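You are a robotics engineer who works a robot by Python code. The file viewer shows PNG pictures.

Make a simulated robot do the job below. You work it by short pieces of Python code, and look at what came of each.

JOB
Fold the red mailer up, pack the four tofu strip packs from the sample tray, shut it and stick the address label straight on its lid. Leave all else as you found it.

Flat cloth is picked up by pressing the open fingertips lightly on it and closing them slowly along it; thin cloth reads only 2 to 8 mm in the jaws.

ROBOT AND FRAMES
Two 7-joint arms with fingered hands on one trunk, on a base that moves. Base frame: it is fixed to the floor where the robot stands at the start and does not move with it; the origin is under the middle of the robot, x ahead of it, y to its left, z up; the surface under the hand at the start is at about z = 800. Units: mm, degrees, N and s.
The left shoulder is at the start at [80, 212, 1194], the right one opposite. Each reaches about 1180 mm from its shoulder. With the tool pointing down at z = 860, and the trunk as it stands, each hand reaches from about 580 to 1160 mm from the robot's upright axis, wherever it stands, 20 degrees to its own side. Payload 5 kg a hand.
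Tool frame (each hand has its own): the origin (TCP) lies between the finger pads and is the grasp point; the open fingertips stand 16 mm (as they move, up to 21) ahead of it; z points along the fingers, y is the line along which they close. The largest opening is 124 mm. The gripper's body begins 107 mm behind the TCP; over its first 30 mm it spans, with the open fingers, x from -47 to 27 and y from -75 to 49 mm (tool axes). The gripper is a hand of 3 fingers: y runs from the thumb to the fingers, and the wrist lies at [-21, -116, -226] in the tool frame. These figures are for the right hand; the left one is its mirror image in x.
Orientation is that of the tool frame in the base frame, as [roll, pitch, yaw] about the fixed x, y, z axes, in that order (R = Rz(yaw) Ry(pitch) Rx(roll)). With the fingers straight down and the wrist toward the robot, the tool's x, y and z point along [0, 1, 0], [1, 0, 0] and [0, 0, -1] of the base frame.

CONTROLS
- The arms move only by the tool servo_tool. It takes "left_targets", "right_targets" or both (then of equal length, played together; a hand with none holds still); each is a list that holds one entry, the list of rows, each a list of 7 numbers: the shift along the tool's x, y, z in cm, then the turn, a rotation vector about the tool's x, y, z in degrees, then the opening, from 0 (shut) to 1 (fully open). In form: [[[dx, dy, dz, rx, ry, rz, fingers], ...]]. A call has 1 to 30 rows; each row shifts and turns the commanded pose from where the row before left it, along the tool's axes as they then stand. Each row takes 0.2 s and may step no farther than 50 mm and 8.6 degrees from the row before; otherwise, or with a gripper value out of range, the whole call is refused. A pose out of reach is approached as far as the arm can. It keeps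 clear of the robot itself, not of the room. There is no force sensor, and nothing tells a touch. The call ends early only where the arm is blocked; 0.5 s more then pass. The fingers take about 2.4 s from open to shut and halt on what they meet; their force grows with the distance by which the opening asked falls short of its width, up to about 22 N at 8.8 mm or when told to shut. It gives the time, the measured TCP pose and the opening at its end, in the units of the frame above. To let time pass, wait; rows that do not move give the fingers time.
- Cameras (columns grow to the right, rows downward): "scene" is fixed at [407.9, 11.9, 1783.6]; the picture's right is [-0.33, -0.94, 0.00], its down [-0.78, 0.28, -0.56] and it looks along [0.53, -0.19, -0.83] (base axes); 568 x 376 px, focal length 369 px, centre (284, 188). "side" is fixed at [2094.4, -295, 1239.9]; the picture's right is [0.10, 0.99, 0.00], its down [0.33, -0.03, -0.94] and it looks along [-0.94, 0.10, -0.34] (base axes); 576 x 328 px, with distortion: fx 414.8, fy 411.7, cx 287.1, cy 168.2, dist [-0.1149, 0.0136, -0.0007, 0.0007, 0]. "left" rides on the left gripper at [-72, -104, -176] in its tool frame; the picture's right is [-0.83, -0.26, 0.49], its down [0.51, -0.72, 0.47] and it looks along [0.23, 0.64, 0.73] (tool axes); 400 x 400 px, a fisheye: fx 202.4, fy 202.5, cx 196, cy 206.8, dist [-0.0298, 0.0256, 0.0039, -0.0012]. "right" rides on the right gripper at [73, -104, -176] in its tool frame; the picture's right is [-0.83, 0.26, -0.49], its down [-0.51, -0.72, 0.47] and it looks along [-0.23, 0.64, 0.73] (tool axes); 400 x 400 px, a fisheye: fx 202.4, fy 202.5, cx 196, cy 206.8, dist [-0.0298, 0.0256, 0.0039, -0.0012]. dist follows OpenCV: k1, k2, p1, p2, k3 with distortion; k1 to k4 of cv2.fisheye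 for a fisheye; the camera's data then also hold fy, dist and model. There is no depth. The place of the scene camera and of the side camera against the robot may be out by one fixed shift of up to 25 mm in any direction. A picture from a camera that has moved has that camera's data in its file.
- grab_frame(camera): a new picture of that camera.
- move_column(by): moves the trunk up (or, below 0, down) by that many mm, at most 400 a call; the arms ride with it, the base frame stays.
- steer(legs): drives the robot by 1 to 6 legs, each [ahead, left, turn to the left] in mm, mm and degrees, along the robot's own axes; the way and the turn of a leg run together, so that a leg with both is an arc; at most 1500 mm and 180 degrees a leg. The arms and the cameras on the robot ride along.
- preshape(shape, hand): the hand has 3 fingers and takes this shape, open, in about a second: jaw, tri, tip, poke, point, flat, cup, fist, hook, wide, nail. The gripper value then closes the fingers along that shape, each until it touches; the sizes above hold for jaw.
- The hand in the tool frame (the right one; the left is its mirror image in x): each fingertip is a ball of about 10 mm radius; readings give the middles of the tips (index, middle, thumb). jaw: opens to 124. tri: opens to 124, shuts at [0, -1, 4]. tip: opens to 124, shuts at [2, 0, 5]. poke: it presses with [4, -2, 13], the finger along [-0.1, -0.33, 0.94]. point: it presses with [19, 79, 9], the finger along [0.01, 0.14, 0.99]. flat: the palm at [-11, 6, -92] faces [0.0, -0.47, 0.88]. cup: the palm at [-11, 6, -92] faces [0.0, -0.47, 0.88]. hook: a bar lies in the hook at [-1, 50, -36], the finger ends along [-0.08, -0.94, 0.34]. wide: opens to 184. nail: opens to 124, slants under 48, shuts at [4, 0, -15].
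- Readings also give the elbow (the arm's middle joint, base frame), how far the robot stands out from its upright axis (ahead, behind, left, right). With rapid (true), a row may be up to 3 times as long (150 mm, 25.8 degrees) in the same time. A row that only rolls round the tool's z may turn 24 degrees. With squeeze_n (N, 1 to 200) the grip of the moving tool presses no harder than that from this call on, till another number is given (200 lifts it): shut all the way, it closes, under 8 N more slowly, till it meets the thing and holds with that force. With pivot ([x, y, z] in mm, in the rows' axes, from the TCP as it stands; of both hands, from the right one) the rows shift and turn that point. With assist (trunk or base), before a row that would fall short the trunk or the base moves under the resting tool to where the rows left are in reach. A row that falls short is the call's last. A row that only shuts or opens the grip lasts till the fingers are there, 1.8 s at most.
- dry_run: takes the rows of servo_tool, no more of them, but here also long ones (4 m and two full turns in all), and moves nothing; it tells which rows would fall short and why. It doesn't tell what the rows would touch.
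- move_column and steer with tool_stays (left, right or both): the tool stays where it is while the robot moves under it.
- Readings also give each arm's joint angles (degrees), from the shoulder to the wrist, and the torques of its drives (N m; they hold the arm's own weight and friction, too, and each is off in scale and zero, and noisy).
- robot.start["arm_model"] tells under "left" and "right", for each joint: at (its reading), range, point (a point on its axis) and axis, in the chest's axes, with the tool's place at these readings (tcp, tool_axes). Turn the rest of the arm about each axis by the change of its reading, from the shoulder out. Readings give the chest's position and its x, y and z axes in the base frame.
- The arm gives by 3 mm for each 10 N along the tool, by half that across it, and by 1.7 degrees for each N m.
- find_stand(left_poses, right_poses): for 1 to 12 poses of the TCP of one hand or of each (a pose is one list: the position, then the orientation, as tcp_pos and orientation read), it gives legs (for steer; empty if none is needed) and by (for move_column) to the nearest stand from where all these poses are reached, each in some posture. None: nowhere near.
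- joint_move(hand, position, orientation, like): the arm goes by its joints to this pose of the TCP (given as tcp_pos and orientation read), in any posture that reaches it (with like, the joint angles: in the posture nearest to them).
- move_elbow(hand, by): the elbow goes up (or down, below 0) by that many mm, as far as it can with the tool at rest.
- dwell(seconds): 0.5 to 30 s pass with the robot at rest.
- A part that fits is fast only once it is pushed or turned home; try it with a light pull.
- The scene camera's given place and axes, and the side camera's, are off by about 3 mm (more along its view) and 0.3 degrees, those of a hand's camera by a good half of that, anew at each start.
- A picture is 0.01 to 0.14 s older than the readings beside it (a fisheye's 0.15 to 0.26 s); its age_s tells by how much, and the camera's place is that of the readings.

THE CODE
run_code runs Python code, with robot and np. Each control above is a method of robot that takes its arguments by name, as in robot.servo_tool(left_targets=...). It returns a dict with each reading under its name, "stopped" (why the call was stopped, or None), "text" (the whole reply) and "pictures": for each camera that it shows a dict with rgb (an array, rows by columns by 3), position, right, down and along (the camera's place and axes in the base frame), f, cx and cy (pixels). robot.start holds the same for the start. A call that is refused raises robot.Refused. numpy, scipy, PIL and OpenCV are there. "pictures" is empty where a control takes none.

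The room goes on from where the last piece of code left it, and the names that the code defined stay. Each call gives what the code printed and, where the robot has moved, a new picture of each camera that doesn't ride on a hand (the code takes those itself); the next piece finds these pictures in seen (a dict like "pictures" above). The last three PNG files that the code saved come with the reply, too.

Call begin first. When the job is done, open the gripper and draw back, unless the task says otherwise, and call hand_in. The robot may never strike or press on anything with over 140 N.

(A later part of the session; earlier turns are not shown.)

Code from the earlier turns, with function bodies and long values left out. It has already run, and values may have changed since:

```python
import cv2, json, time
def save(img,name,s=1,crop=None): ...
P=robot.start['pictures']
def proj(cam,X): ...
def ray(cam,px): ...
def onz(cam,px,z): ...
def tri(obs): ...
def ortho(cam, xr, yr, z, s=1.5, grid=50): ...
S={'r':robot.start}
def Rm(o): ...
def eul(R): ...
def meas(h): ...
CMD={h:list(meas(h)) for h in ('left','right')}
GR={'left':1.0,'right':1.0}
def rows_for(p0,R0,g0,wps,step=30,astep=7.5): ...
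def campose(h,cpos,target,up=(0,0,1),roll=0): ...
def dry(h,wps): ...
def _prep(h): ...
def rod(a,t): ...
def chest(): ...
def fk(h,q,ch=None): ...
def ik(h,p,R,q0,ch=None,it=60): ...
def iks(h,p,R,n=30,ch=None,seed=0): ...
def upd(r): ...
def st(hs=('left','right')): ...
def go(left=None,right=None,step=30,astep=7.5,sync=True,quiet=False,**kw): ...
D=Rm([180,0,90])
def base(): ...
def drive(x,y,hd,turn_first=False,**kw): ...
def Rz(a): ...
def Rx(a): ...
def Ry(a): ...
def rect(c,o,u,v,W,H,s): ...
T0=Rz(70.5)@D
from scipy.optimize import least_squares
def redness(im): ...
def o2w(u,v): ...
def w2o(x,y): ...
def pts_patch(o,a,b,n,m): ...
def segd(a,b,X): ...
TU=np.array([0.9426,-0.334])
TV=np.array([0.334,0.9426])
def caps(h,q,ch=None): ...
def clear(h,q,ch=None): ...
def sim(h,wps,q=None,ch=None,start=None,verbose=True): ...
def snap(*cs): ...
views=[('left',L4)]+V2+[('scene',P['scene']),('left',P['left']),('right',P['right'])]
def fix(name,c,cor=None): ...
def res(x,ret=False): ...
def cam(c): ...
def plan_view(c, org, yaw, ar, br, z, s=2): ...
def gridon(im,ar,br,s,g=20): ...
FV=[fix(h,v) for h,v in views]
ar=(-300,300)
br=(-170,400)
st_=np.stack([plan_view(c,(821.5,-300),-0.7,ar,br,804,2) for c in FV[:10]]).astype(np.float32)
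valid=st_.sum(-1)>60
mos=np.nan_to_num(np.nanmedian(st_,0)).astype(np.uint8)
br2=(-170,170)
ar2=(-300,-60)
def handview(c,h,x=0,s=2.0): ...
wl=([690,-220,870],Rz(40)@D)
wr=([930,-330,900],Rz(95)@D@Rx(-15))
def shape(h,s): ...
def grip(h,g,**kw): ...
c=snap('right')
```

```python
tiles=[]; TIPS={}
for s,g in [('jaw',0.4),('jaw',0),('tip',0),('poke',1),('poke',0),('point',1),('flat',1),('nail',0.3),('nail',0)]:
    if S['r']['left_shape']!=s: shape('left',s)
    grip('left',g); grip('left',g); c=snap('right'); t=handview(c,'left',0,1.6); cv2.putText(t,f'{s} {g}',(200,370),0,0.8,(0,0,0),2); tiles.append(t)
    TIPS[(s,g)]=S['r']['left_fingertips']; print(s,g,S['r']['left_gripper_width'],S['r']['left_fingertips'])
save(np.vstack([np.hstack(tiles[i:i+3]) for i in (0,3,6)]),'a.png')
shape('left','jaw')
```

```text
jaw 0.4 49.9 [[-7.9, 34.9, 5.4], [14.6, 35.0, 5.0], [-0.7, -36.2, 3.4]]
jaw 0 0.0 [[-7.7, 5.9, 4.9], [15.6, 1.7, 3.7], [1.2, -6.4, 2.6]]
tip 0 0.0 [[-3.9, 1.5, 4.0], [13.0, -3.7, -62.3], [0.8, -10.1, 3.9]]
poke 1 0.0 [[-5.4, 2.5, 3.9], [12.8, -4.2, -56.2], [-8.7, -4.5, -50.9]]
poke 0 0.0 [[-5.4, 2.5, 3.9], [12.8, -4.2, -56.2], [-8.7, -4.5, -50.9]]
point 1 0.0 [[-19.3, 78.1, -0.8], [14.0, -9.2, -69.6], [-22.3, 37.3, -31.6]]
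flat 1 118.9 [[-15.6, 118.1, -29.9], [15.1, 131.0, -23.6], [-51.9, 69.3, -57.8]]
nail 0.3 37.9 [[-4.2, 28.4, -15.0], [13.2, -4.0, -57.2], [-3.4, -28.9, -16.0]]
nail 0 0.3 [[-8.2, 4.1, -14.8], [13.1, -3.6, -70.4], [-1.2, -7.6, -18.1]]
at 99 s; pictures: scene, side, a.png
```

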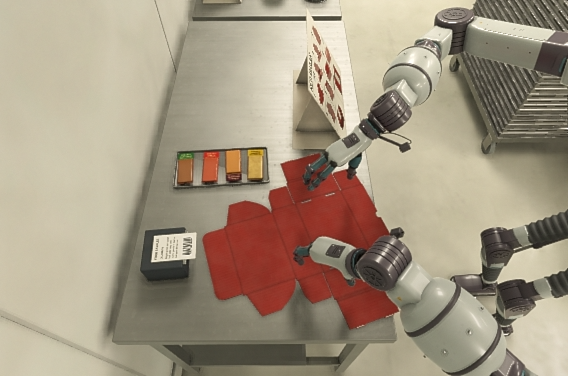

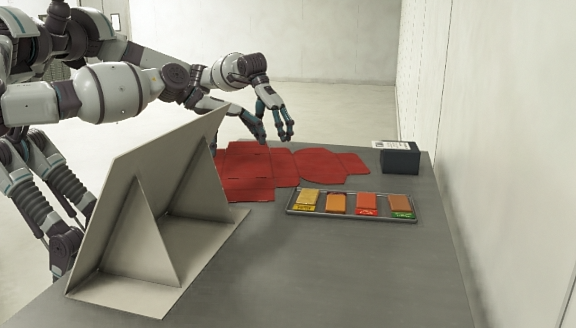

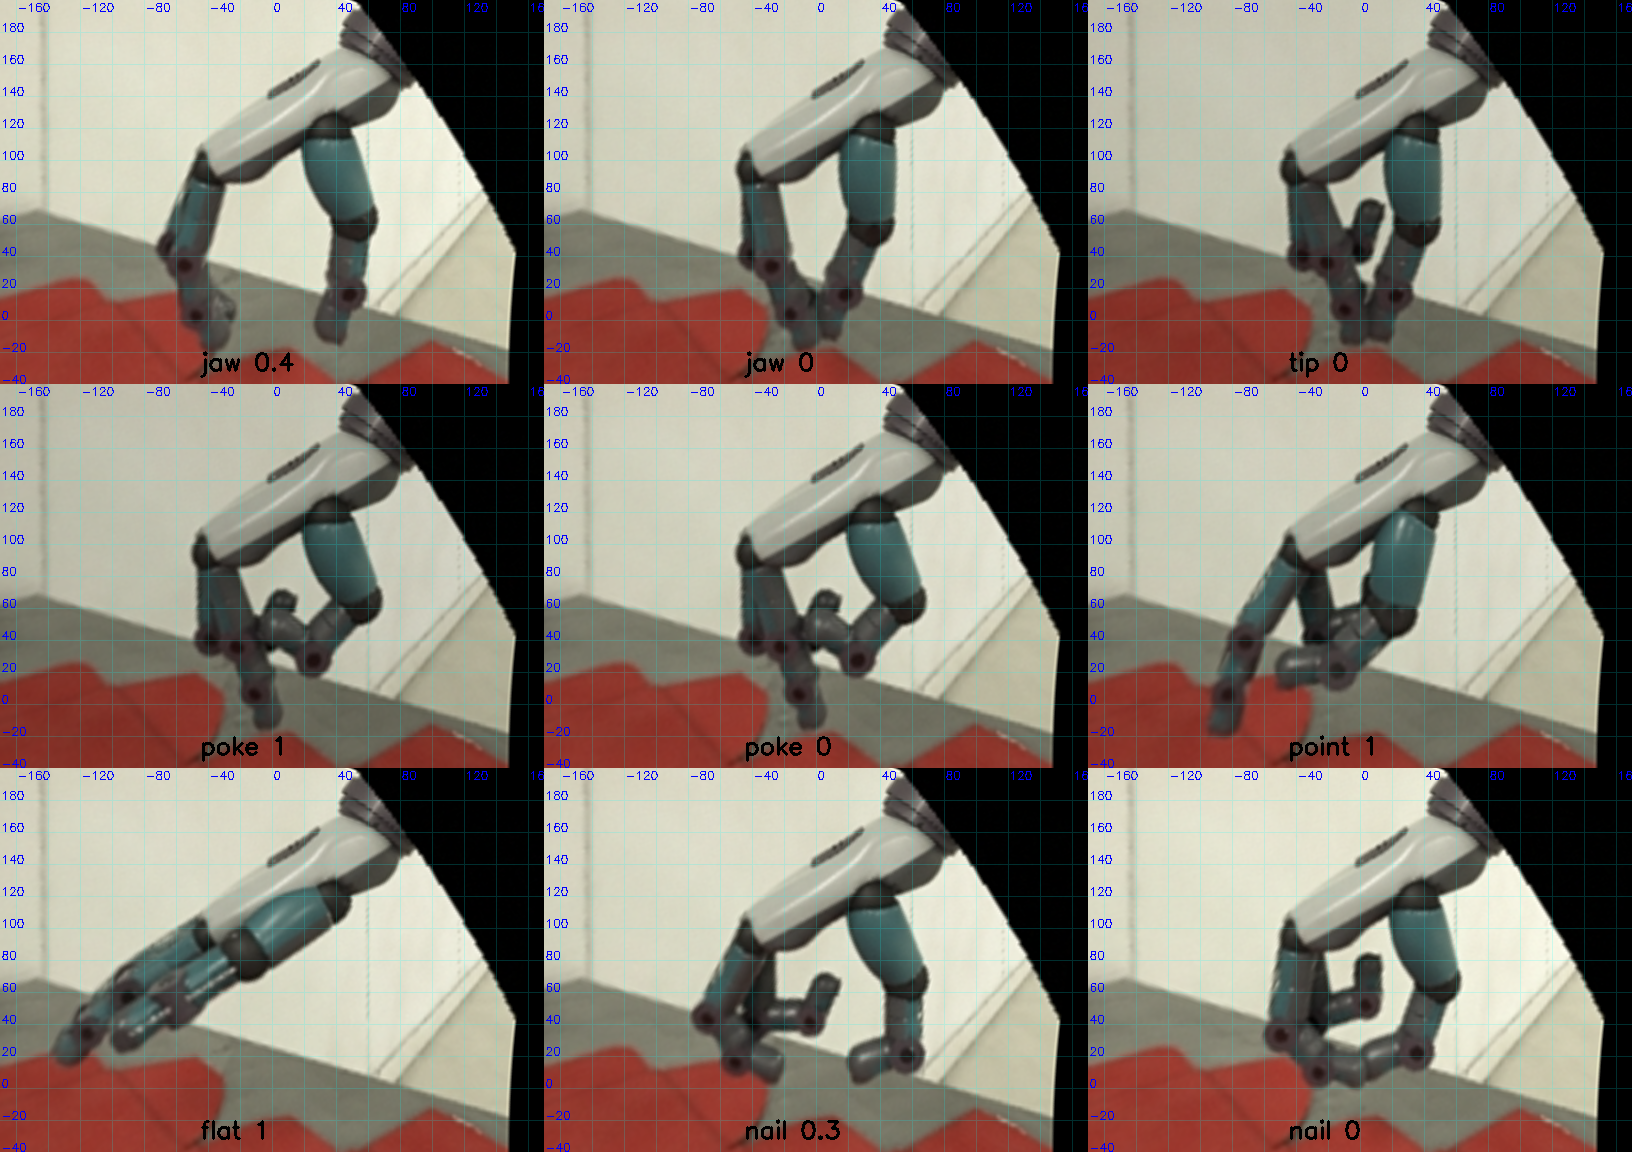

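```python
def mirror(pl): return [(-a,b) for a,b in pl]
earF=[(116.5,-80),(190,-80),(190,-136),(167,-148.5),(116.5,-152)]
earB=[(a,-b) for a,b in earF]
dust=[(110,157),(128,161),(150,176),(168,197),(179,220),(179,272),(110,298)]
PAN={'base':(None,None,[(-119,-77),(119,-77),(119,77),(-119,77)]),
 'F':('base',((0,-77),(-1,0)),[(-116.5,-77),(116.5,-77),(116.5,-154),(10,-154),(7,-147),(-7,-147),(-10,-154),(-116.5,-154)]),
 'B':('base',((0,77),(1,0)),[(-116.5,77),(116.5,77),(116.5,154.5),(-116.5,154.5)]),
 'lid':('B',((0,154.5),(1,0)),[(-110,154.5),(110,154.5),(110,304.5),(-110,304.5)]),
 'tuck':('lid',((0,304.5),(1,0)),[(-105,304.5),(105,304.5),(105,360),(100,371),(88,376.5),(-88,376.5),(-100,371),(-105,360)])}
for s,n in ((1,'R'),(-1,'L')):
    m=(lambda x:x) if s>0 else mirror; ax=(0,-s)
    PAN['eF'+n]=('F',((116.5*s,0),ax),m(earF)); PAN['eB'+n]=('B',((116.5*s,0),ax),m(earB)); PAN['d'+n]=('lid',((110*s,0),ax),m(dust))
    PAN['s'+n]=('base',((119*s,0),ax),m([(119,-78.5),(197.5,-78.5),(197.5,78.5),(119,78.5)]))
    PAN['p'+n]=('s'+n,((197.5*s,0),ax),m([(197.5,-74),(205.5,-74),(205.5,74),(197.5,74)]))
    PAN['i'+n]=('p'+n,((205.5*s,0),ax),m([(205.5,-74),(280.5,-70.5),(280.5,70.5),(205.5,74)]))
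BOX=dict(x=823.8,y=-302.2,z=804,yaw=-0.85,**{k:0. for k in PAN if k!='base'})
def boxT(B=None):
    B=BOX if B is None else B
    return Rz(B['yaw'])@Rx(B.get('rx',0))@Ry(B.get('ry',0)),np.array([B['x'],B['y'],B['z']],float)
def panT(n,B=None):
    B=BOX if B is None else B
    if n=='base': return boxT(B)
    par,(o,ax),_=PAN[n]; R,t=panT(par,B); o=np.array([o[0],o[1],-0.5]); Ri=rod(np.array([ax[0],ax[1],0.]),np.radians(B[n]))
    return R@Ri,t+R@(o-Ri@o)
def PW(n,a,b,h=0,B=None,**kw):
    B=dict(BOX if B is None else B,**kw); R,t=panT(n,B); return R@np.array([a,b,h],float)+t
def W(a,b,h): return PW('base',a,b,h)
def toB(X): R,t=boxT(); return (np.asarray(X,float)-t)@R
def overlay(c,s=3,crop=None,B=None,only=None,gain=1.0,extra=()):
    im=c['rgb']; x0,y0=0,0
    if crop=='auto':
        X=np.array([PW(n,a,b,0,B) for n in PAN for a,b in PAN[n][2]]); uv=proj(c,X); H_,W_=im.shape[:2]
        crop=(int(max(0,uv[:,0].min()-15)),int(max(0,uv[:,1].min()-15)),int(min(W_,uv[:,0].max()+15)),int(min(H_,uv[:,1].max()+15)))
    if crop is not None: x0,y0,x1,y1=crop; im=im[y0:y1,x0:x1]
    im=np.clip(cv2.resize(im,None,fx=s,fy=s,interpolation=cv2.INTER_CUBIC).astype(np.float32)*gain,0,255).astype(np.uint8); ov=im.copy()
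    f=lambda X:((proj(c,X)-[x0,y0]+0.5)*s-0.5)
    for n in (PAN if only is None else only):
        R,t=panT(n,B); pl=np.array([(a,b,0) for a,b in PAN[n][2]],float); pl=np.vstack([pl,pl[:1]])
        X=np.vstack([pl[i]+(pl[i+1]-pl[i])*np.linspace(0,1,10)[:,None] for i in range(len(pl)-1)])@R.T+t
        cv2.polylines(ov,[np.round(np.clip(f(X),-5000,5000)*8).astype(np.int32)],False,(0,255,255),1,cv2.LINE_AA,3)
    for X in extra: cv2.circle(ov,tuple(int(v) for v in f(np.array(X))),3,(255,255,0),-1)
    return cv2.addWeighted(im,0.45,ov,0.55,0)
def hcat(ims):
    H=max(i.shape[0] for i in ims); return np.hstack([np.pad(i,((0,H-i.shape[0]),(0,0),(0,0))) for i in ims])
sc=fix('scene',P['scene'])
save(hcat([overlay(sc,4,'auto'),overlay(c,2)]),'a.png')
save(gridon(plan_view(sc,(483,-330),-19.5,(-40,760),(-40,760),801,1.5),(-40,760),(-40,760),1.5,20),'b.png')
```

```text
at 99 s; pictures: a.png, b.png
```

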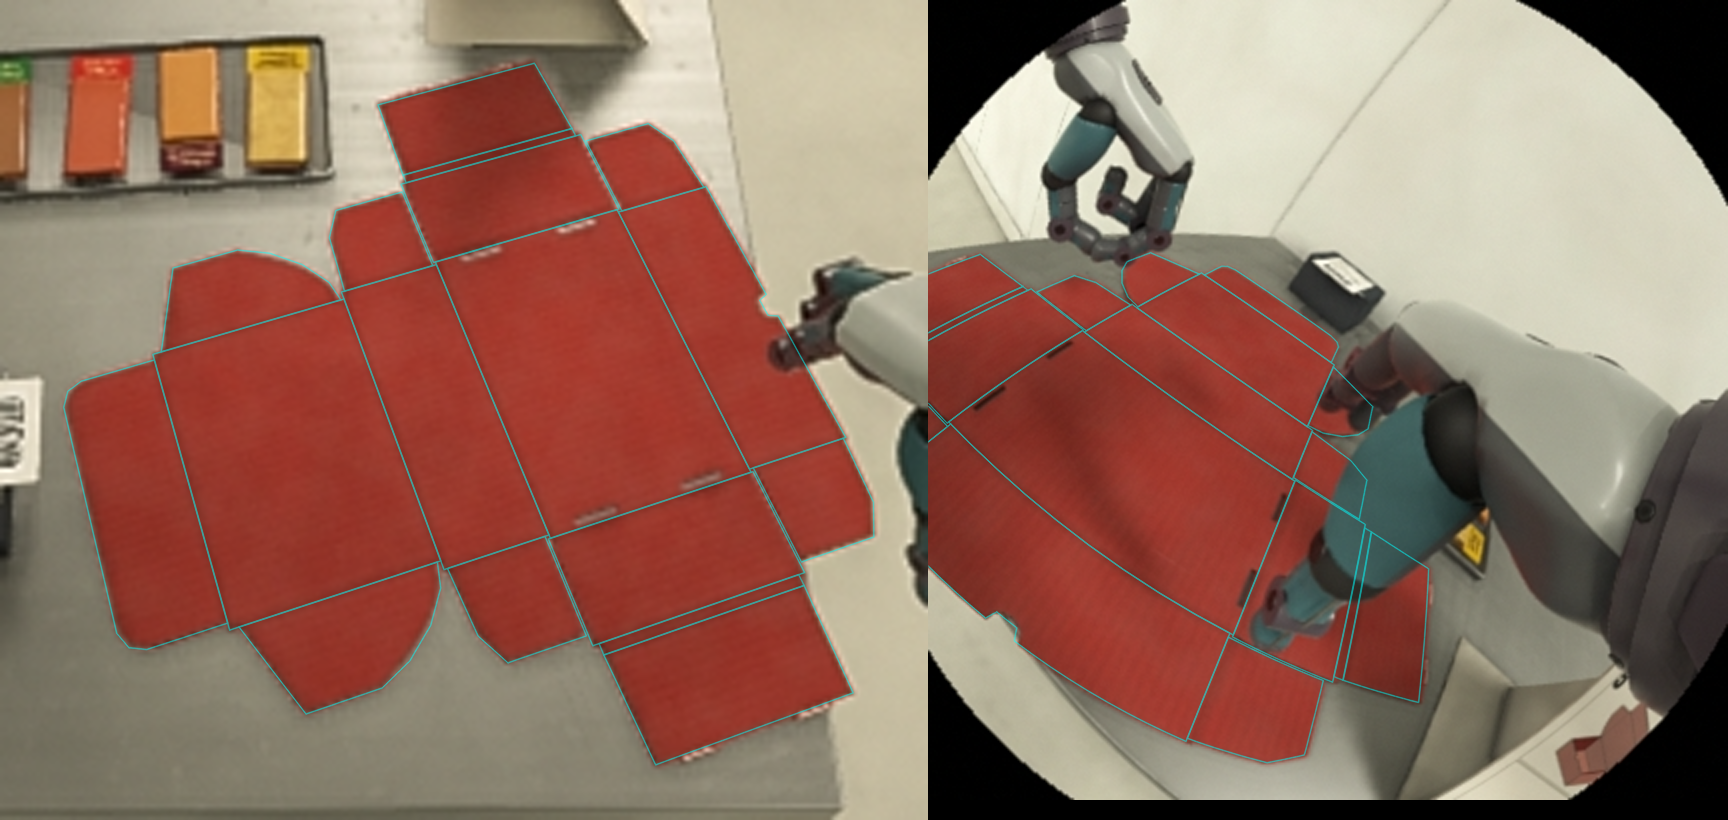

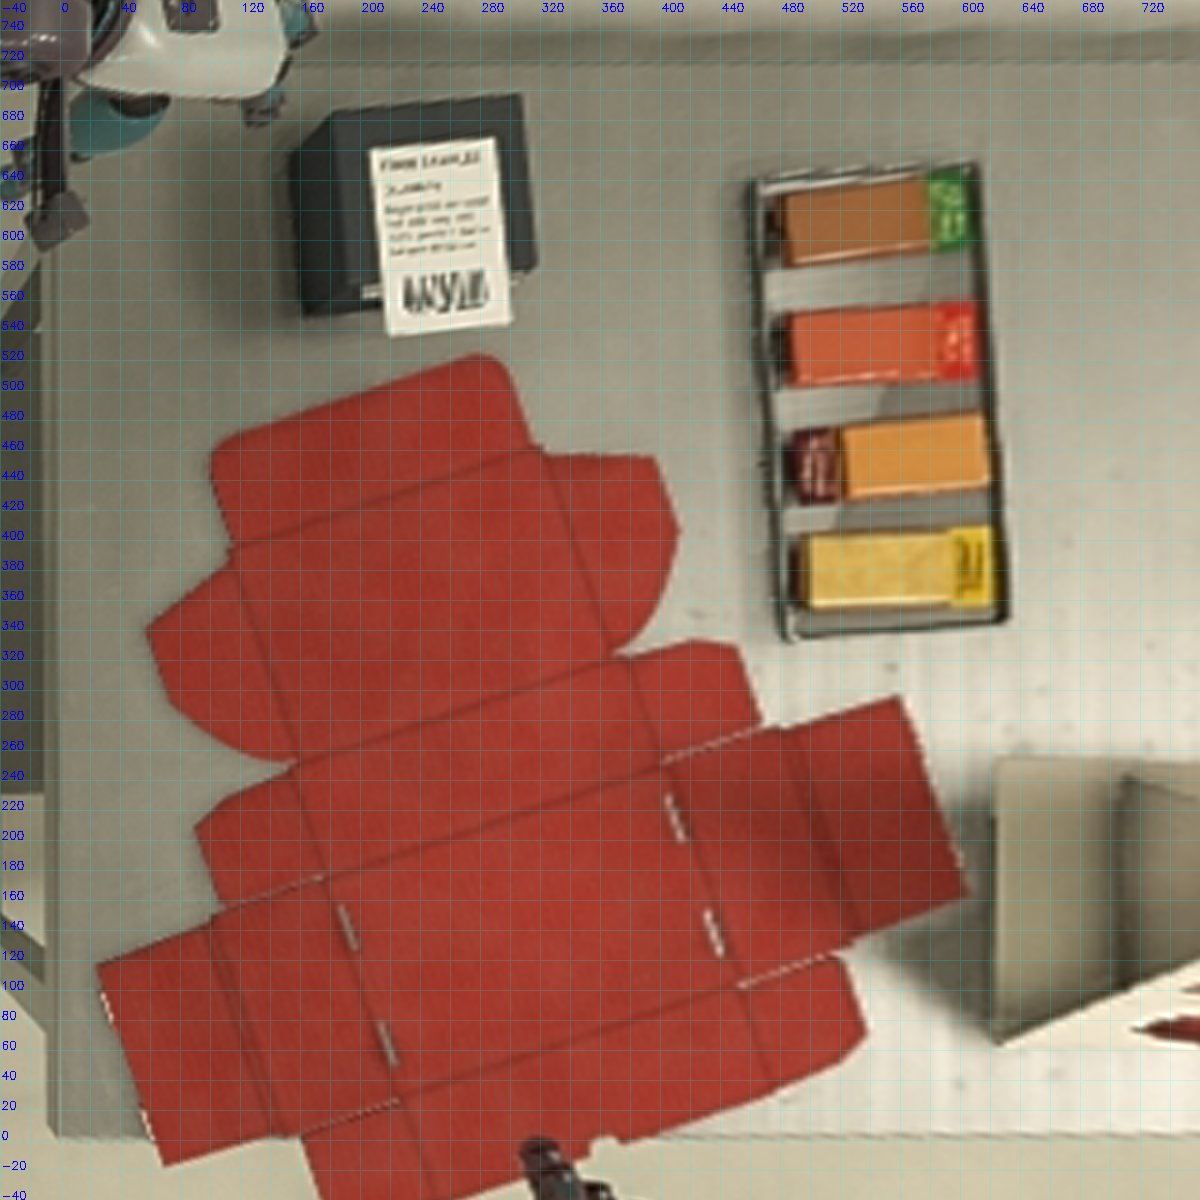

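```python
from scipy.ndimage import map_coordinates
from matplotlib.path import Path
```

```text
Traceback (most recent call last):
  File "code25", line 3, in <module>
    from matplotlib.path import Path
ModuleNotFoundError: No module named 'matplotlib'
at 99 s; pictures: none, as the robot has not moved
```

```python
from scipy.ndimage import map_coordinates
TC=np.array([482,-327.]); TY=-19.5
def TW(u,v,z): return np.r_[TC+TU*u+TV*v,z]
def toT(X): X=np.asarray(X,float); return np.array([(X[:2]-TC)@TU,(X[:2]-TC)@TV,X[2]])
CARD=np.vstack([pts_patch([1138,-331,1070],[393,-143,0],[-47,-135,-268],18,14),pts_patch([1138,-331,1070],[393,-143,0],[14,35,-268],18,12)])
DISP=pts_patch(TW(155,555,880),TW(285,565,880)-TW(155,555,880),TW(150,670,880)-TW(155,555,880),6,6)
def inpoly(pl,Q):
    pl=np.array(pl,float); a=pl; b=np.roll(pl,-1,0); x=Q[:,0:1]; y=Q[:,1:2]
    c=((a[:,1]>y)!=(b[:,1]>y))&(x<(b[:,0]-a[:,0])*(y-a[:,1])/(b[:,1]-a[:,1]+1e-12)+a[:,0]); return c.sum(1)%2==1
SAMP={}
for n in PAN:
    pl=np.array(PAN[n][2],float); L=[]
    for i in range(len(pl)):
        a,b=pl[i],pl[(i+1)%len(pl)]; l=np.linalg.norm(b-a)
        if l<12: continue
        k=max(1,int(l/7))
        for t in (np.arange(k)+0.5)/k: L.append([*(a+(b-a)*t),0,*((b-a)/l),0])
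    SAMP[n]=np.array(L)
def allT(B):
    T={'base':boxT(B)}
    for n in PAN:
        if n=='base': continue
        par,(o,ax),_=PAN[n]; R,t=T[par]; o=np.array([o[0],o[1],-0.5]); Ri=rod(np.array([ax[0],ax[1],0.]),np.radians(B[n])); T[n]=(R@Ri,t+R@(o-Ri@o))
    return T
def samples(B):
    T=allT(B); X=[];Dr=[]
    for n in PAN:
        R,t=T[n]; X.append((SAMP[n][:,:3]+[0,0,-1])@R.T+t); Dr.append(SAMP[n][:,3:]@R.T)
    return np.vstack(X),np.vstack(Dr),T
OWN=np.concatenate([[n]*len(SAMP[n]) for n in PAN])
def visible(c,X,T,margin=5):
    o=c['position']; vis=np.ones(len(X),bool); d=X-o; L=np.linalg.norm(d,axis=1)
    for n in PAN:
        R,t=T[n]; ol=(o-t)@R; dl=d@R; s=-(ol[2]+1)/np.where(np.abs(dl[:,2])<1e-9,1e-9,dl[:,2]); Q=ol[:2]+s[:,None]*dl[:,:2]
        vis&=~((s>0)&((1-s)*L>margin)&inpoly(PAN[n][2],Q))
    return vis
def prep(c):
    if '_l' not in c:
        im=cv2.GaussianBlur(c['rgb'].astype(np.float32),(0,0),0.6)+6
        c['_r']=(im[...,0]-im[...,1])/(im[...,0]+im[...,1]); c['_l']=np.log(im[...,0]); c['_k']=cv2.erode((c['rgb'].astype(int).sum(-1)>12).astype(np.uint8),np.ones((5,5)))
    return c
def fit(cams,keys,B=None,rng=(7,5,3,2,2),skip=(),prior=None,verbose=True,commit=True):
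    B=dict(BOX if B is None else B); B0=dict(B)
    for k in keys: B.setdefault(k,0.); B0.setdefault(k,0.)
    for rg in rng:
        X,Dr,T=samples(B); M=[]
        for c in cams:
            prep(c); H_,W_=c['_l'].shape; uv=proj(c,X); tv=proj(c,X+Dr)-uv; tl=np.linalg.norm(tv,axis=1); nv=np.stack([-tv[:,1],tv[:,0]],1)/np.maximum(tl,1e-6)[:,None]
            ok=visible(c,X,T)&(uv[:,0]>5)&(uv[:,0]<W_-6)&(uv[:,1]>5)&(uv[:,1]<H_-6)&~np.isin(OWN,skip)
            idx=np.where(ok)[0]; s=np.arange(-rg-1.5,rg+1.51,0.25)
            if not len(idx): continue
            Pq=uv[idx,None]+s[None,:,None]*nv[idx,None]; g=lambda im:map_coordinates(im,[Pq[...,1],Pq[...,0]],order=1,mode='nearest')
            r=g(c['_r']); l=g(c['_l']); kk=g(c['_k'].astype(np.float32)).min(1)>0.99
            r0,r1,l0,l1=r[:,:-8],r[:,8:],l[:,:-8],l[:,8:]
            e=(np.abs(r1-r0)*2+np.abs(l1-l0)*(np.minimum(r0,r1)>0.25))*(np.maximum(r0,r1)>0.27); ss=s[4:-4]
            j=(e*np.exp(-0.5*(ss/(rg*1.2))**2)).argmax(1); ar_=np.arange(len(j))
            for _ in range(4):
                jj=np.clip(j[:,None]+np.array([-1,0,1]),0,len(ss)-1); j=jj[ar_,e[ar_[:,None],jj].argmax(1)]
            em=e[ar_,j]; good=kk&(em>0.10)&(j>0)&(j<len(ss)-1)
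            M.append((c,idx[good],nv[idx[good]],(uv[idx]+ss[j][:,None]*nv[idx])[good],np.minimum(em[good]/0.4,1)))
        def f(x):
            Bx=dict(B,**dict(zip(keys,x))); Xx=samples(Bx)[0]
            return np.concatenate([((proj(c,Xx[i])-q)*n).sum(1)*w for c,i,n,q,w in M]+[[(x[i]-B0[k])/(prior or {}).get(k,15) for i,k in enumerate(keys)]])
        so=least_squares(f,[B[k] for k in keys],loss='cauchy',f_scale=0.3+rg/8,max_nfev=10,diff_step=None); B.update(zip(keys,map(float,so.x)))
    if verbose:
        sd=np.sqrt(np.diag(np.linalg.inv(so.jac.T@so.jac+1e-9*np.eye(len(keys)))))
        print('fit',' '.join('%s=%.1f(%.1f)'%(k,B[k],d) for k,d in zip(keys,sd)),'n',len(so.fun),'med %.2f'%np.median(np.abs(so.fun)),'| T',toT([B['x'],B['y'],B['z']]))
    if commit: BOX.update(B)
    return B
t0=time.time()
fit([sc],['x','y','yaw'],commit=False); fit(FV[1:9],['x','y','z','yaw'],commit=False); fit(FV[1:9]+[sc],['x','y','yaw','F','B','sL','sR','lid'],commit=False); print(time.time()-t0)
```

```text
fit x=824.5(0.4) y=-302.6(0.3) yaw=-0.9(0.1) n 641 med 0.27 | T [314.7 137.4 804. ]
fit x=824.0(0.1) y=-300.8(0.1) z=804.3(0.2) yaw=-0.8(0.0) n 2859 med 0.35 | T [313.6 138.9 804.3]
fit x=824.1(0.1) y=-300.8(0.1) yaw=-0.8(0.0) F=1.3(0.6) B=0.5(0.3) sL=0.7(0.2) sR=0.4(0.2) lid=-0.8(0.4) n 3483 med 0.32 | T [313.7 138.9 804. ]
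2.8127596378326416
at 99 s; pictures: none, as the robot has not moved
```

```python
BOX.update(x=824.0,y=-301.0,yaw=-0.85)
def chain(name,pts,rad):
    out=[]
    for i in range(len(pts)-1):
        a,b=np.array(pts[i],float),np.array(pts[i+1],float); n=max(1,int(np.linalg.norm(b-a)/8))
        for t in np.arange(n)/n: out.append((name,a+(b-a)*t,rad[i]+(rad[i+1]-rad[i])*t))
    out.append((name+'T',np.array(pts[-1],float),rad[-1])); return out
def handmodel(shape_,g=1.0):
    body=chain('palm',[(7,42,-97),(0,-55,-150)],[14,24])+chain('palm',[(-20,42,-97),(-16,-55,-150)],[14,22])+chain('wrist',[(-21,-70,-165),(-21,-116,-226)],[36,62])+chain('cam',[(0,-100,-190),(73,-104,-176)],[10,17])
    FR=[13,12,11.5,10]; TR=[16,18,15,11.5,10]
    def th(mp,ip,tp): b=np.array((10,-36,-120.)); return chain('thumb',[b,b+(np.array(mp)-b)*0.45,mp,ip,tp],TR)
    ix=lambda *a:chain('index',[(9,42,-95),*a],FR); md=lambda *a:chain('mid',[(-15,42,-95),*a],FR)
    I=lambda *v:np.array([np.interp(g,[0,0.4,1],[k[i] for k in v]) for i in range(3)])
    if shape_ in('jaw','tip','tri'):
        s=ix(I((9,33,-37),(9,60,-38),(9,59,-38)),I((8,22,-9),(8,52,-9),(9,69,-10)),I((8,10,5),(8,35,5),(9,71,4)))+th(I((6,-30,-56),(6,-50,-58),(6,-52,-58)),I((2,-15,-16),(2,-44,-16),(2,-68,-18)),I((0,-11,3),(0,-36,3),(0,-72,2)))
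        if shape_=='tip': s+=md((-14,43,-39),(-13,6,-40),(-13,-4,-62))
        else: s+=md(I((-15,46,-38),(-15,70,-42),(-15,76,-48)),I((-15,25,-12),(-15,53,-12),(-15,78,-15)),I((-16,10,5),(-15,35,5),(-16,72,5)))
    elif shape_=='flat': s=ix((12,82,-60),(14,103,-42),(16,118,-30))+md((-15,90,-57),(-15,115,-37),(-15,131,-24))+th((32,18,-88),(45,50,-68),(52,69,-58))
    elif shape_=='point': s=ix((14,68,-44),(17,76,-16),(19,78,-1))+md((-14,38,-40),(-14,3,-48),(-14,-9,-70))+th((16,-18,-57),(20,15,-26),(22,37,-32))
    elif shape_=='poke': s=ix((7,27,-38),(6,13,-11),(5,2.5,4))+md((-14,43,-39),(-13,8,-35),(-13,-4,-56))+th((9,-52,-64),(9,-24,-28),(9,-4.5,-51))
    s=s+body; return np.array([a[0] for a in s]),np.array([a[1] for a in s]),np.array([a[2] for a in s])
def poly_dist(pl,Q):
    pl=np.array(pl,float); a=pl; d=np.roll(pl,-1,0)-a; t=np.clip(((Q[:,None]-a)*d).sum(-1)/(d*d).sum(-1),0,1)
    e=np.linalg.norm(Q[:,None]-a-t[...,None]*d,axis=-1).min(1); return np.where(inpoly(pl,Q),0,e)
ZT=801.3
def handclear(h,p,R,shape_,g=1.0,B=None,lim=12):
    nm,X,r=handmodel(shape_,g); X=X*([1,1,1] if h=='right' else [-1,1,1]); X=X@R.T+p; T=allT(BOX if B is None else B); out={}
    for n in PAN:
        Rr,t=T[n]; Q=(X-t)@Rr; d=np.hypot(poly_dist(PAN[n][2],Q[:,:2]),np.maximum(np.abs(Q[:,2]+1.25)-1.25,0))-r; i=d.argmin()
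        if d[i]<lim: out[n]=(round(float(d[i]),1),str(nm[i]))
    uv=np.stack([(X[:,:2]-TC)@TU,(X[:,:2]-TC)@TV],1); d=np.sqrt(np.minimum(uv[:,0],0)**2+np.minimum(uv[:,1],0)**2+np.maximum(X[:,2]-ZT,0)**2)-r; i=d.argmin()
    if d[i]<lim: out['TABLE']=(round(float(d[i]),1),str(nm[i]))
    return out
def HO(hd=0,pitch=0,roll=0,yaw0=None):
    """heading (left +) from the box's b axis; pitch>0 lifts the fingers forward from straight down; roll about the level forward axis"""
    y=BOX['yaw'] if yaw0 is None else yaw0
    return Rz(y+90+hd)@Rx(roll)@Ry(-pitch)@D
def at(h,pt_tool,X,R):
    v=np.array(pt_tool,float)*([1,1,1] if h=='right' else [-1,1,1]); return np.array(X,float)-R@v
go(left=([620,-300,1000],T0),right=([930,-430,1000],T0),quiet=True)
b=TW(130,-770,0); drive(b[0],b[1],70.5); st()
```

```text
base [  347.9 -1097.1    70.7]
left [ 399.9 -351.3 1001.5] [179.9  -0.2 160.7] w 123.2 jaw q [ 89.7  48.9 -47.7 119.2  48.5 -94.2  52.6] el [ -49.7 -551.  1045.3]
right [ 711.9 -478.3  999.9] [179.6  -0.2 160.3] w 124.1 jaw q [109.2  49.8 -72.8 121.4  53.4 -87.1  68. ] el [1007.7 -896.6 1141.6]
at 103 s; pictures: scene, side
```

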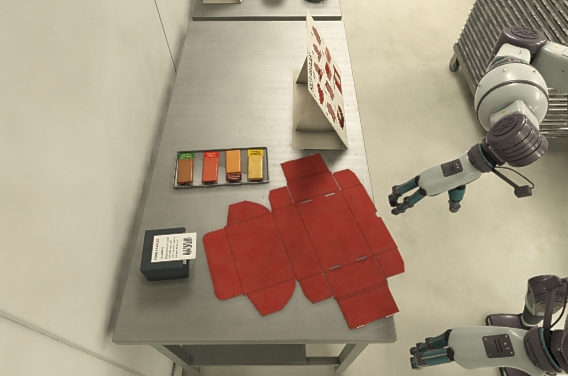

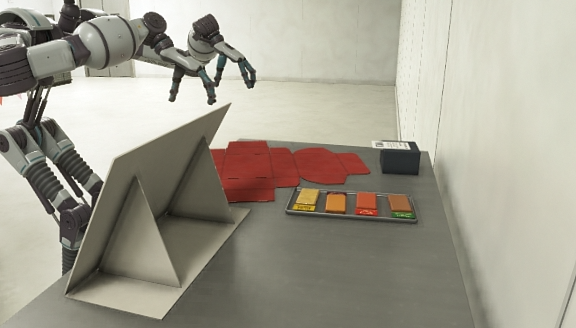

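```python
Rh=HO(45,1.0)
w=[(W(0,-5,90),Rh,0.8),(W(0,-5,24),Rh,0.8)]
sim('right',w)
go(right=w); go(right=(W(0,-5,22),Rh,0.8))
def rel(h,d,g=None,**kw):
    return go(**{h:(CMD[h][0]+np.array(d,float),None,g)},sync=False,quiet=True,**kw)
def tq(h): return np.array(S['r'][h+'_joint torques'])
def tips(h):
    p,R=meas(h); return np.array(S['r'][h+'_fingertips'])@R.T+p
for i in range(7):
    rel('right',[0,0,-1.5]); print('cmd %.1f'%CMD['right'][0][2],'meas',meas('right')[0],'tips z',tips('right')[:,2],np.array(S['r']['right_fingertips'])[:,1],tq('right'))
```

```text
sim right err 0.001 margin 27 {'card': (154, 'wrist'), 'wall': (548, 'fing'), 'disp': (394, 'hand'), 'table': (92, 'hand')} q_end [101.  37. -72.  66.  99. -60. -44.]
right at [ 823.  -304.2  827.1] err [-0.9  1.8 -0.9] ang 0.1 w 99.9 q [ 99.  36. -69.  66.  97. -60. -44.]
right at [ 825.6 -306.4  826.9] err [ 1.7 -0.4  0.9] ang 0.2 w 99.9 q [ 99.  36. -69.  66.  97. -60. -44.]
cmd 824.5 meas [ 824.6 -306.7  825.9] tips z [821.8 823.  820.7] [ 58.9  58.8 -59.8] [45.7  3.4 14.9  4.9  0.9  0.8 -0. ]
cmd 823.0 meas [ 824.7 -306.7  823.4] tips z [819.3 820.5 818.2] [ 58.9  58.8 -59.8] [45.4  4.6 14.7  5.   0.8  0.9  0. ]
cmd 821.5 meas [ 824.7 -306.8  821.1] tips z [817.  818.2 815.9] [ 58.9  58.8 -59.8] [46.5  4.2 15.1  5.1  0.8  0.9  0.1]
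cmd 820.0 meas [ 824.5 -307.   821.3] tips z [817.2 818.4 816.1] [ 58.9  58.8 -59.8] [45.5  4.  15.8  5.2  0.7  0.9  0. ]
cmd 818.5 meas [ 825.4 -308.4  818.6] tips z [814.4 815.6 813.5] [ 58.9  58.8 -59.8] [45.7  4.1 15.   4.4  0.8  0.6  0.1]
cmd 817.0 meas [ 825.3 -308.4  818.5] tips z [814.3 815.5 813.4] [ 58.9  58.8 -60.7] [43.7  3.6 14.6  4.8  0.6  0.7  0. ]
cmd 815.5 meas [ 825.2 -308.4  818.2] tips z [813.7 814.8 813.5] [ 58.9  58.8 -60.7] [41.2  4.7 12.2  3.9  0.3  0.5  0. ]
at 110 s; pictures: scene, side
```

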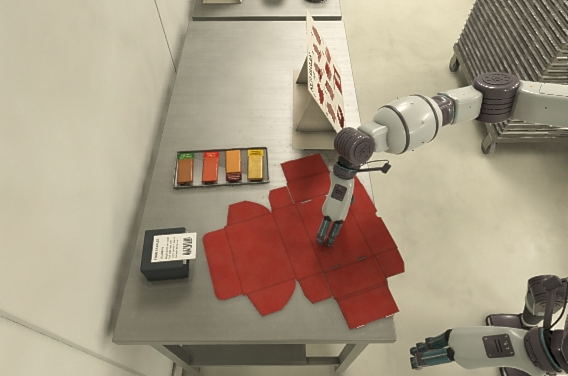

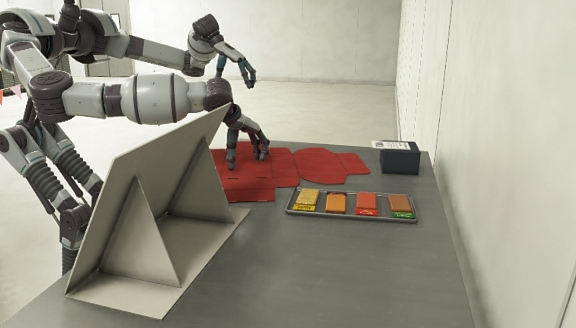

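```python
def slide(h,u,v,yaw,step=8,astep=2,other=None):
    R0,t0=boxT(); t1=TW(u,v,BOX['z']); Rd=Rz(yaw-BOX['yaw']); p,R=CMD[h]
    ok=go(**{h:(t1+Rd@(p-t0),Rd@R)},sync=False,step=step,astep=astep)
    BOX.update(x=t1[0],y=t1[1],yaw=yaw); return ok
def look(*cs,keys=None,s=2,show=True,**kw):
    global C
    upd(robot.dwell(seconds=0.5)); C={n:cam(n) for n in cs}
    if keys: fit(list(C.values()),keys,**kw)
    if show: show_(s)
    return C
def show_(s=2,ov=True):
    hs=[overlay(C[n],s,only=None if ov else []) for n in C if n in('left','right')]
    if hs: save(hcat(hs),'a.png')
    fs=[overlay(C[n],3.5,'auto',only=None if ov else []) for n in C if n in('scene','side')]
    if fs: save(hcat(fs),'b.png')
rel('right',[0,0,-1])
slide('right',245,128,-6)
look('scene','right',keys=['x','y','yaw']);print(tips('right'),tq('right'))
```

```text
right at [ 756.9 -293.9  818.3] err [ 1.7 -0.8  3.8] ang 0.4 w 99.7 q [ 99.  34. -72.  72.  89. -56. -30.]
fit x=744.8(0.4) y=-300.2(0.3) yaw=-3.4(0.1) n 534 med 0.50 | T [238.7 113.1 804. ]
[[ 713.5 -253.8  814. ]
 [ 731.6 -239.1  815.2]
 [ 796.3 -339.8  813.7]] [40.8  3.1 13.6  3.9  0.8  0.6  0. ]
at 113 s; pictures: scene, side, a.png, b.png
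```

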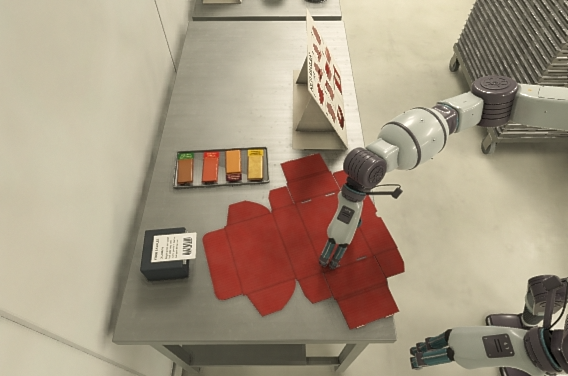

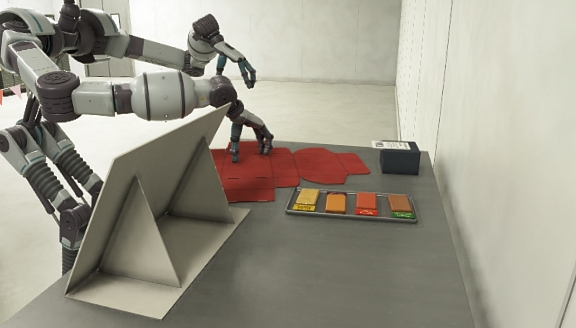

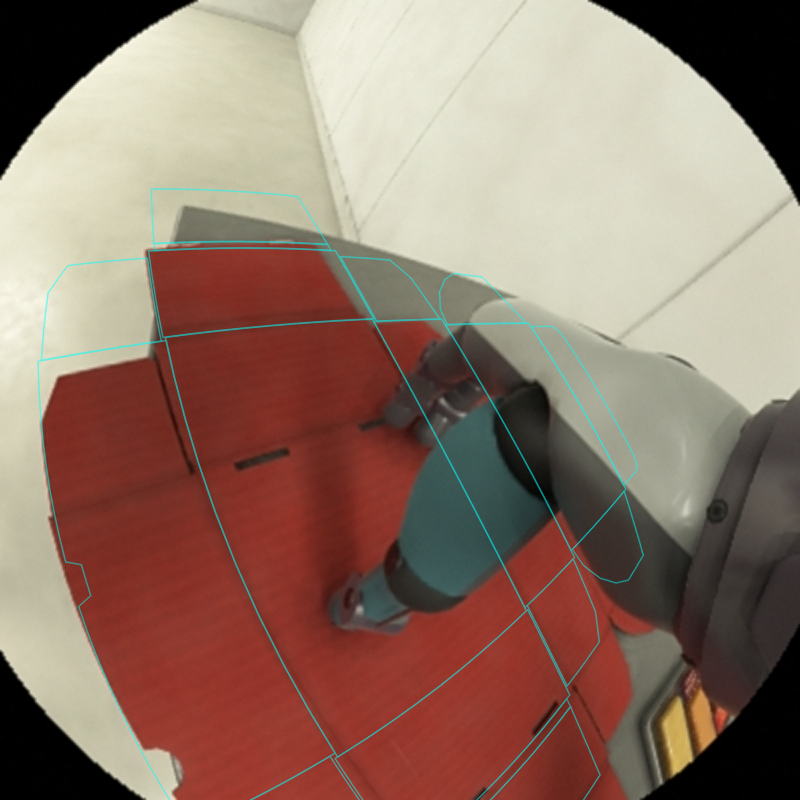

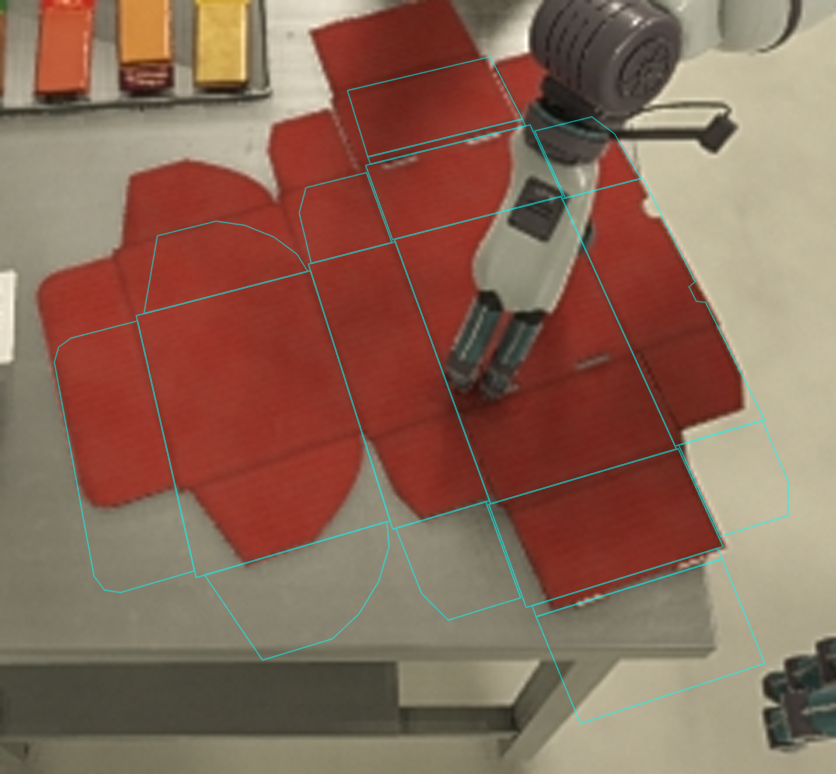

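```python
BOX.update(x=824.0,y=-301.0,yaw=-0.85)
rel('right',[0,0,20])
fit(list(C.values()),['x','y','yaw'])
Rh=HO(55,0.5)
go(right=[(W(-10,10,35),Rh,0.7),(W(-10,10,20),Rh,0.7)])
def hold(h,a,b,R,g,z=815.0):
    X=W(a,b,0); X[2]=824; go(**{h:(X,R,g)},quiet=True); t0=tq(h); X[2]=z
    go(**{h:(X,R,g)},sync=False,step=4,quiet=True); print('hold',toB(meas(h)[0]),'tips z',tips(h)[:,2],'dtq',tq(h)-t0)
hold('right',-10,10,Rh,0.7)
shape('left','flat')
FT=(-15,131,-24)
Rf=HO(-12,18)
def arcF(th,r=65,a=-100,off=12.5): return PW('F',a,-77-r,-off,F=th)
w=[(at('left',FT,W(-125,-260,60),Rf),Rf),(at('left',FT,W(-120,-220,-28),Rf),Rf),(at('left',FT,W(-100,-142,-26),Rf),Rf)]
sim('left',w)
for p,R in w: print(handclear('left',p,R,'flat',lim=30))
for th in (0,20,45,70,90,110): print(th,handclear('left',at('left',FT,arcF(th),Rf),Rf,'flat',B=dict(BOX,F=th)),handclear('right',*meas('right'),'jaw',0.7,B=dict(BOX,F=th),lim=20))
```

```text
fit x=824.3(0.3) y=-302.1(0.2) yaw=-0.8(0.1) n 833 med 0.40 | T [314.3 137.8 804. ]
right at [ 814.2 -291.9  823.8] err [-0.2  0.1 -0.2] ang 0.2 w 86.8 q [100.  31. -68.  57. 100. -67. -57.]
hold [-10.4  10.8  13.5] tips z [813.4 812.6 813.1] dtq [-5.6 -0.1 -2.7 -0.4 -0.4 -0.1 -0.1]
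sim left err 0.001 margin 2 {'card': (354, 'fing'), 'wall': (726, 'fing'), 'disp': (663, 'hand'), 'table': (150, 'hand')} q_end [ 111.    4. -120.  107.   23.  -95.  126.]
{}
{}
{'F': (6.0, 'mid'), 'eFL': (10.7, 'mid'), 'TABLE': (18.9, 'midT')}
0 {'F': (-4.5, 'mid'), 'eFL': (4.0, 'mid')} {'base': (-0.9, 'midT'), 'B': (14.5, 'midT'), 'TABLE': (1.8, 'midT')}
20 {'F': (-1.0, 'mid'), 'eFL': (6.7, 'mid')} {'base': (-0.9, 'midT'), 'B': (14.5, 'midT'), 'TABLE': (1.8, 'midT')}
45 {'F': (0.0, 'midT'), 'eFL': (9.3, 'midT')} {'base': (-0.9, 'midT'), 'B': (14.5, 'midT'), 'TABLE': (1.8, 'midT')}
70 {'F': (0.0, 'midT'), 'eFL': (9.3, 'midT')} {'base': (-0.9, 'midT'), 'B': (14.5, 'midT'), 'TABLE': (1.8, 'midT')}
90 {'F': (-0.0, 'midT'), 'eFL': (9.3, 'midT')} {'base': (-0.9, 'midT'), 'B': (14.5, 'midT'), 'TABLE': (1.8, 'midT')}
110 {'F': (-0.0, 'midT'), 'eFL': (9.3, 'midT')} {'base': (-0.9, 'midT'), 'F': (11.7, 'thumb'), 'B': (14.5, 'midT'), 'TABLE': (1.8, 'midT')}
at 118 s; pictures: scene, side
```

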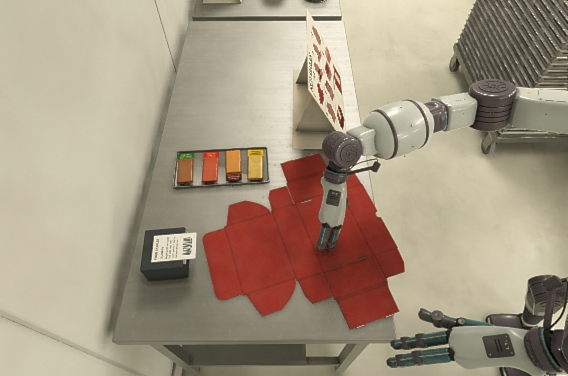

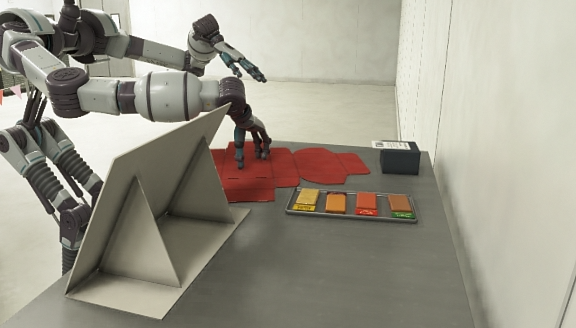

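```python
for hd in (-30,-45,-60):
    Rf=HO(hd,18)
    w=[(at('left',FT,W(-135,-240,60),Rf),Rf),(at('left',FT,W(-125,-210,-28),Rf),Rf),(at('left',FT,W(-100,-142,-26),Rf),Rf)]+[(at('left',FT,arcF(th),Rf),Rf) for th in (20,45,90,110)]
    e,_,qs=sim('left',w); print(np.round(qs[2]))
    print([handclear('left',p,R,'flat',lim=30) for p,R in w[:3]])
    for th in (0,20,45,90,110): print(th,handclear('left',at('left',FT,arcF(th),Rf),Rf,'flat',B=dict(BOX,F=th)))
    print(dry('left',[(p,R,1) for p,R in w]))
```

```text
sim left err 0.000 margin 9 {'card': (368, 'fing'), 'wall': (727, 'fing'), 'disp': (636, 'hand'), 'table': (115, 'hand')} q_end [ 82.  25. -75. 115.   5. -81.  70.]
[ 74.  23. -82. 115.  -6. -81.  76.]
[{}, {}, {'F': (5.2, 'mid'), 'eFL': (7.2, 'mid'), 'TABLE': (18.9, 'midT')}]
0 {'F': (-6.2, 'mid'), 'eFL': (-1.6, 'mid')}
20 {'F': (-1.4, 'mid'), 'eFL': (2.3, 'mid')}
45 {'F': (0.0, 'midT'), 'eFL': (6.9, 'mid')}
90 {'F': (-0.0, 'midT'), 'eFL': (9.3, 'midT')}
110 {'F': (-0.0, 'midT'), 'eFL': (9.3, 'midT')}
left hand would fall short: row 2, 3, 4, 5 (row 2: joint 4 at its end (1 is at the shoulder); short by 73.0 mm and 4.0 degrees; another posture of the arm reaches the last pose; with assist the robot looks for a place from which the rows are in reach)
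left fingertips at the last pose, as now bent (base frame): [[523.0, -445.0, 864.0], [502.0, -419.0, 862.0], [531.0, -516.0, 878.0]]
sim left err 0.000 margin 8 {'card': (383, 'fing'), 'wall': (726, 'fing'), 'disp': (621, 'hand'), 'table': (106, 'hand')} q_end [ 79.  33. -70. 116.  15. -64.  55.]
[ 70.  31. -75. 117.   1. -63.  61.]
[{}, {}, {'F': (3.5, 'mid'), 'eFL': (4.4, 'mid'), 'TABLE': (18.9, 'midT')}]
0 {'F': (-8.5, 'mid'), 'eFL': (-6.2, 'mid')}
20 {'F': (-3.1, 'mid'), 'eFL': (-1.7, 'mid')}
45 {'F': (0.0, 'midT'), 'eFL': (3.9, 'mid')}
90 {'F': (-0.0, 'midT'), 'eFL': (8.6, 'mid')}
110 {'F': (-0.0, 'midT'), 'eFL': (9.3, 'midT')}
left hand would fall short: row 2, 3, 4 (row 2: joint 4 at its end (1 is at the shoulder); short by 191.0 mm and 16.0 degrees; another posture of the arm reaches the last pose; with assist the robot looks for a place from which the rows are in reach)
left fingertips at the last pose, as now bent (base frame): [[515.0, -449.0, 864.0], [502.0, -418.0, 862.0], [504.0, -520.0, 878.0]]
sim left err 0.000 margin 9 {'card': (397, 'fing'), 'wall': (725, 'fing'), 'disp': (598, 'hand'), 'table': (90, 'hand')} q_end [ 80.  38. -67. 113.  32. -48.  34.]
[ 69.  37. -69. 115.  17. -47.  40.]
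[{}, {}, {'F': (3.3, 'mid'), 'eFL': (1.4, 'mid'), 'TABLE': (18.9, 'midT')}]
0 {'F': (-8.9, 'mid'), 'eFL': (-8.9, 'mid')}
20 {'F': (-5.2, 'mid'), 'eFL': (-5.0, 'mid')}
45 {'F': (0.0, 'midT'), 'eFL': (0.2, 'mid')}
90 {'F': (-0.0, 'midT'), 'eFL': (6.2, 'mid')}
110 {'F': (0.0, 'midT'), 'eFL': (7.0, 'mid')}
left hand would fall short: row 2, 3 (row 2: joint 4 at its end (1 is at the shoulder); short by 151.0 mm and 18.0 degrees; another posture of the arm reaches the last pose; with assist the robot looks for a place from which the rows are in reach)
left fingertips at the last pose, as now bent (base frame): [[506.0, -451.0, 864.0], [501.0, -418.0, 862.0], [477.0, -516.0, 878.0]]
at 118 s; pictures: scene, side
```

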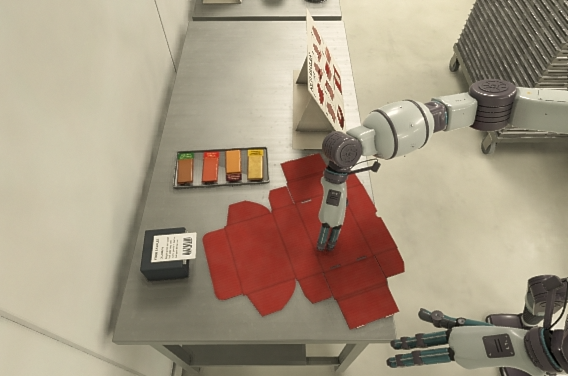

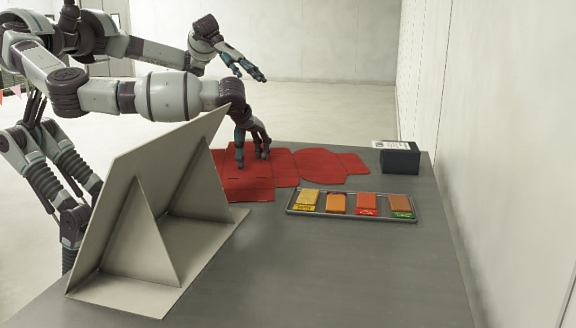

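```python
def dry(h,wps):
    if isinstance(wps,tuple): wps=[wps]
    wps=[(w[0],w[1],GR[h]) for w in wps]
    rows=rows_for(*meas(h),GR[h],wps,step=200,astep=40)
    r=robot.dry_run(**{h+'_targets':[rows[:30]]}); return r['text'].split('\n')[0]
Rf=HO(-30,36)
w=[(at('left',FT,W(-135,-240,60),Rf),Rf),(at('left',FT,W(-125,-210,-28),Rf),Rf),(at('left',FT,W(-98,-142,-26),Rf),Rf)]
w2=[(at('left',FT,arcF(th,65,-98),Rf),Rf) for th in (0,10,20,30,45)]
sim('left',w+w2); print(dry('left',w+w2))
for th,(p,R) in zip((0,10,20,30,45),w2): print(th,handclear('left',p,R,'flat',B=dict(BOX,F=th)))
go(left=w[:2]); go(left=w[2:],step=15)
look('left','right','scene'); print(toB(tips('left')))
```

```text
sim left err 0.001 margin 9 {'card': (359, 'fing'), 'wall': (725, 'fing'), 'disp': (664, 'hand'), 'table': (143, 'hand')} q_end [ 71.  24. -82. 113. -28. -75.  81.]
every row is in reach
0 {'F': (-1.3, 'mid'), 'eFL': (2.9, 'mid')}
10 {'F': (-0.0, 'midT'), 'eFL': (5.0, 'mid')}
20 {'F': (0.0, 'midT'), 'eFL': (7.1, 'mid')}
30 {'F': (0.0, 'midT'), 'eFL': (8.6, 'mid')}
45 {'F': (0.0, 'midT'), 'eFL': (10.0, 'mid')}
left at [ 663.2 -597.7  678.1] err [ 0.8 -0.6 -1.5] ang 0.1 w 0.1 q [ 63.  24. -87. 114. -39. -77.  85.]
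left at [ 691.  -529.6  682.2] err [ 0.7 -0.2  0.6] ang 0.1 w 0.1 q [ 67.  23. -84. 108. -34. -72.  85.]
[[ -78.8 -169.8  -33.6]
 [ -97.1 -141.8  -25.7]
 [ -75.9 -235.1  -34. ]]
at 124 s; pictures: scene, side, a.png, b.png
```

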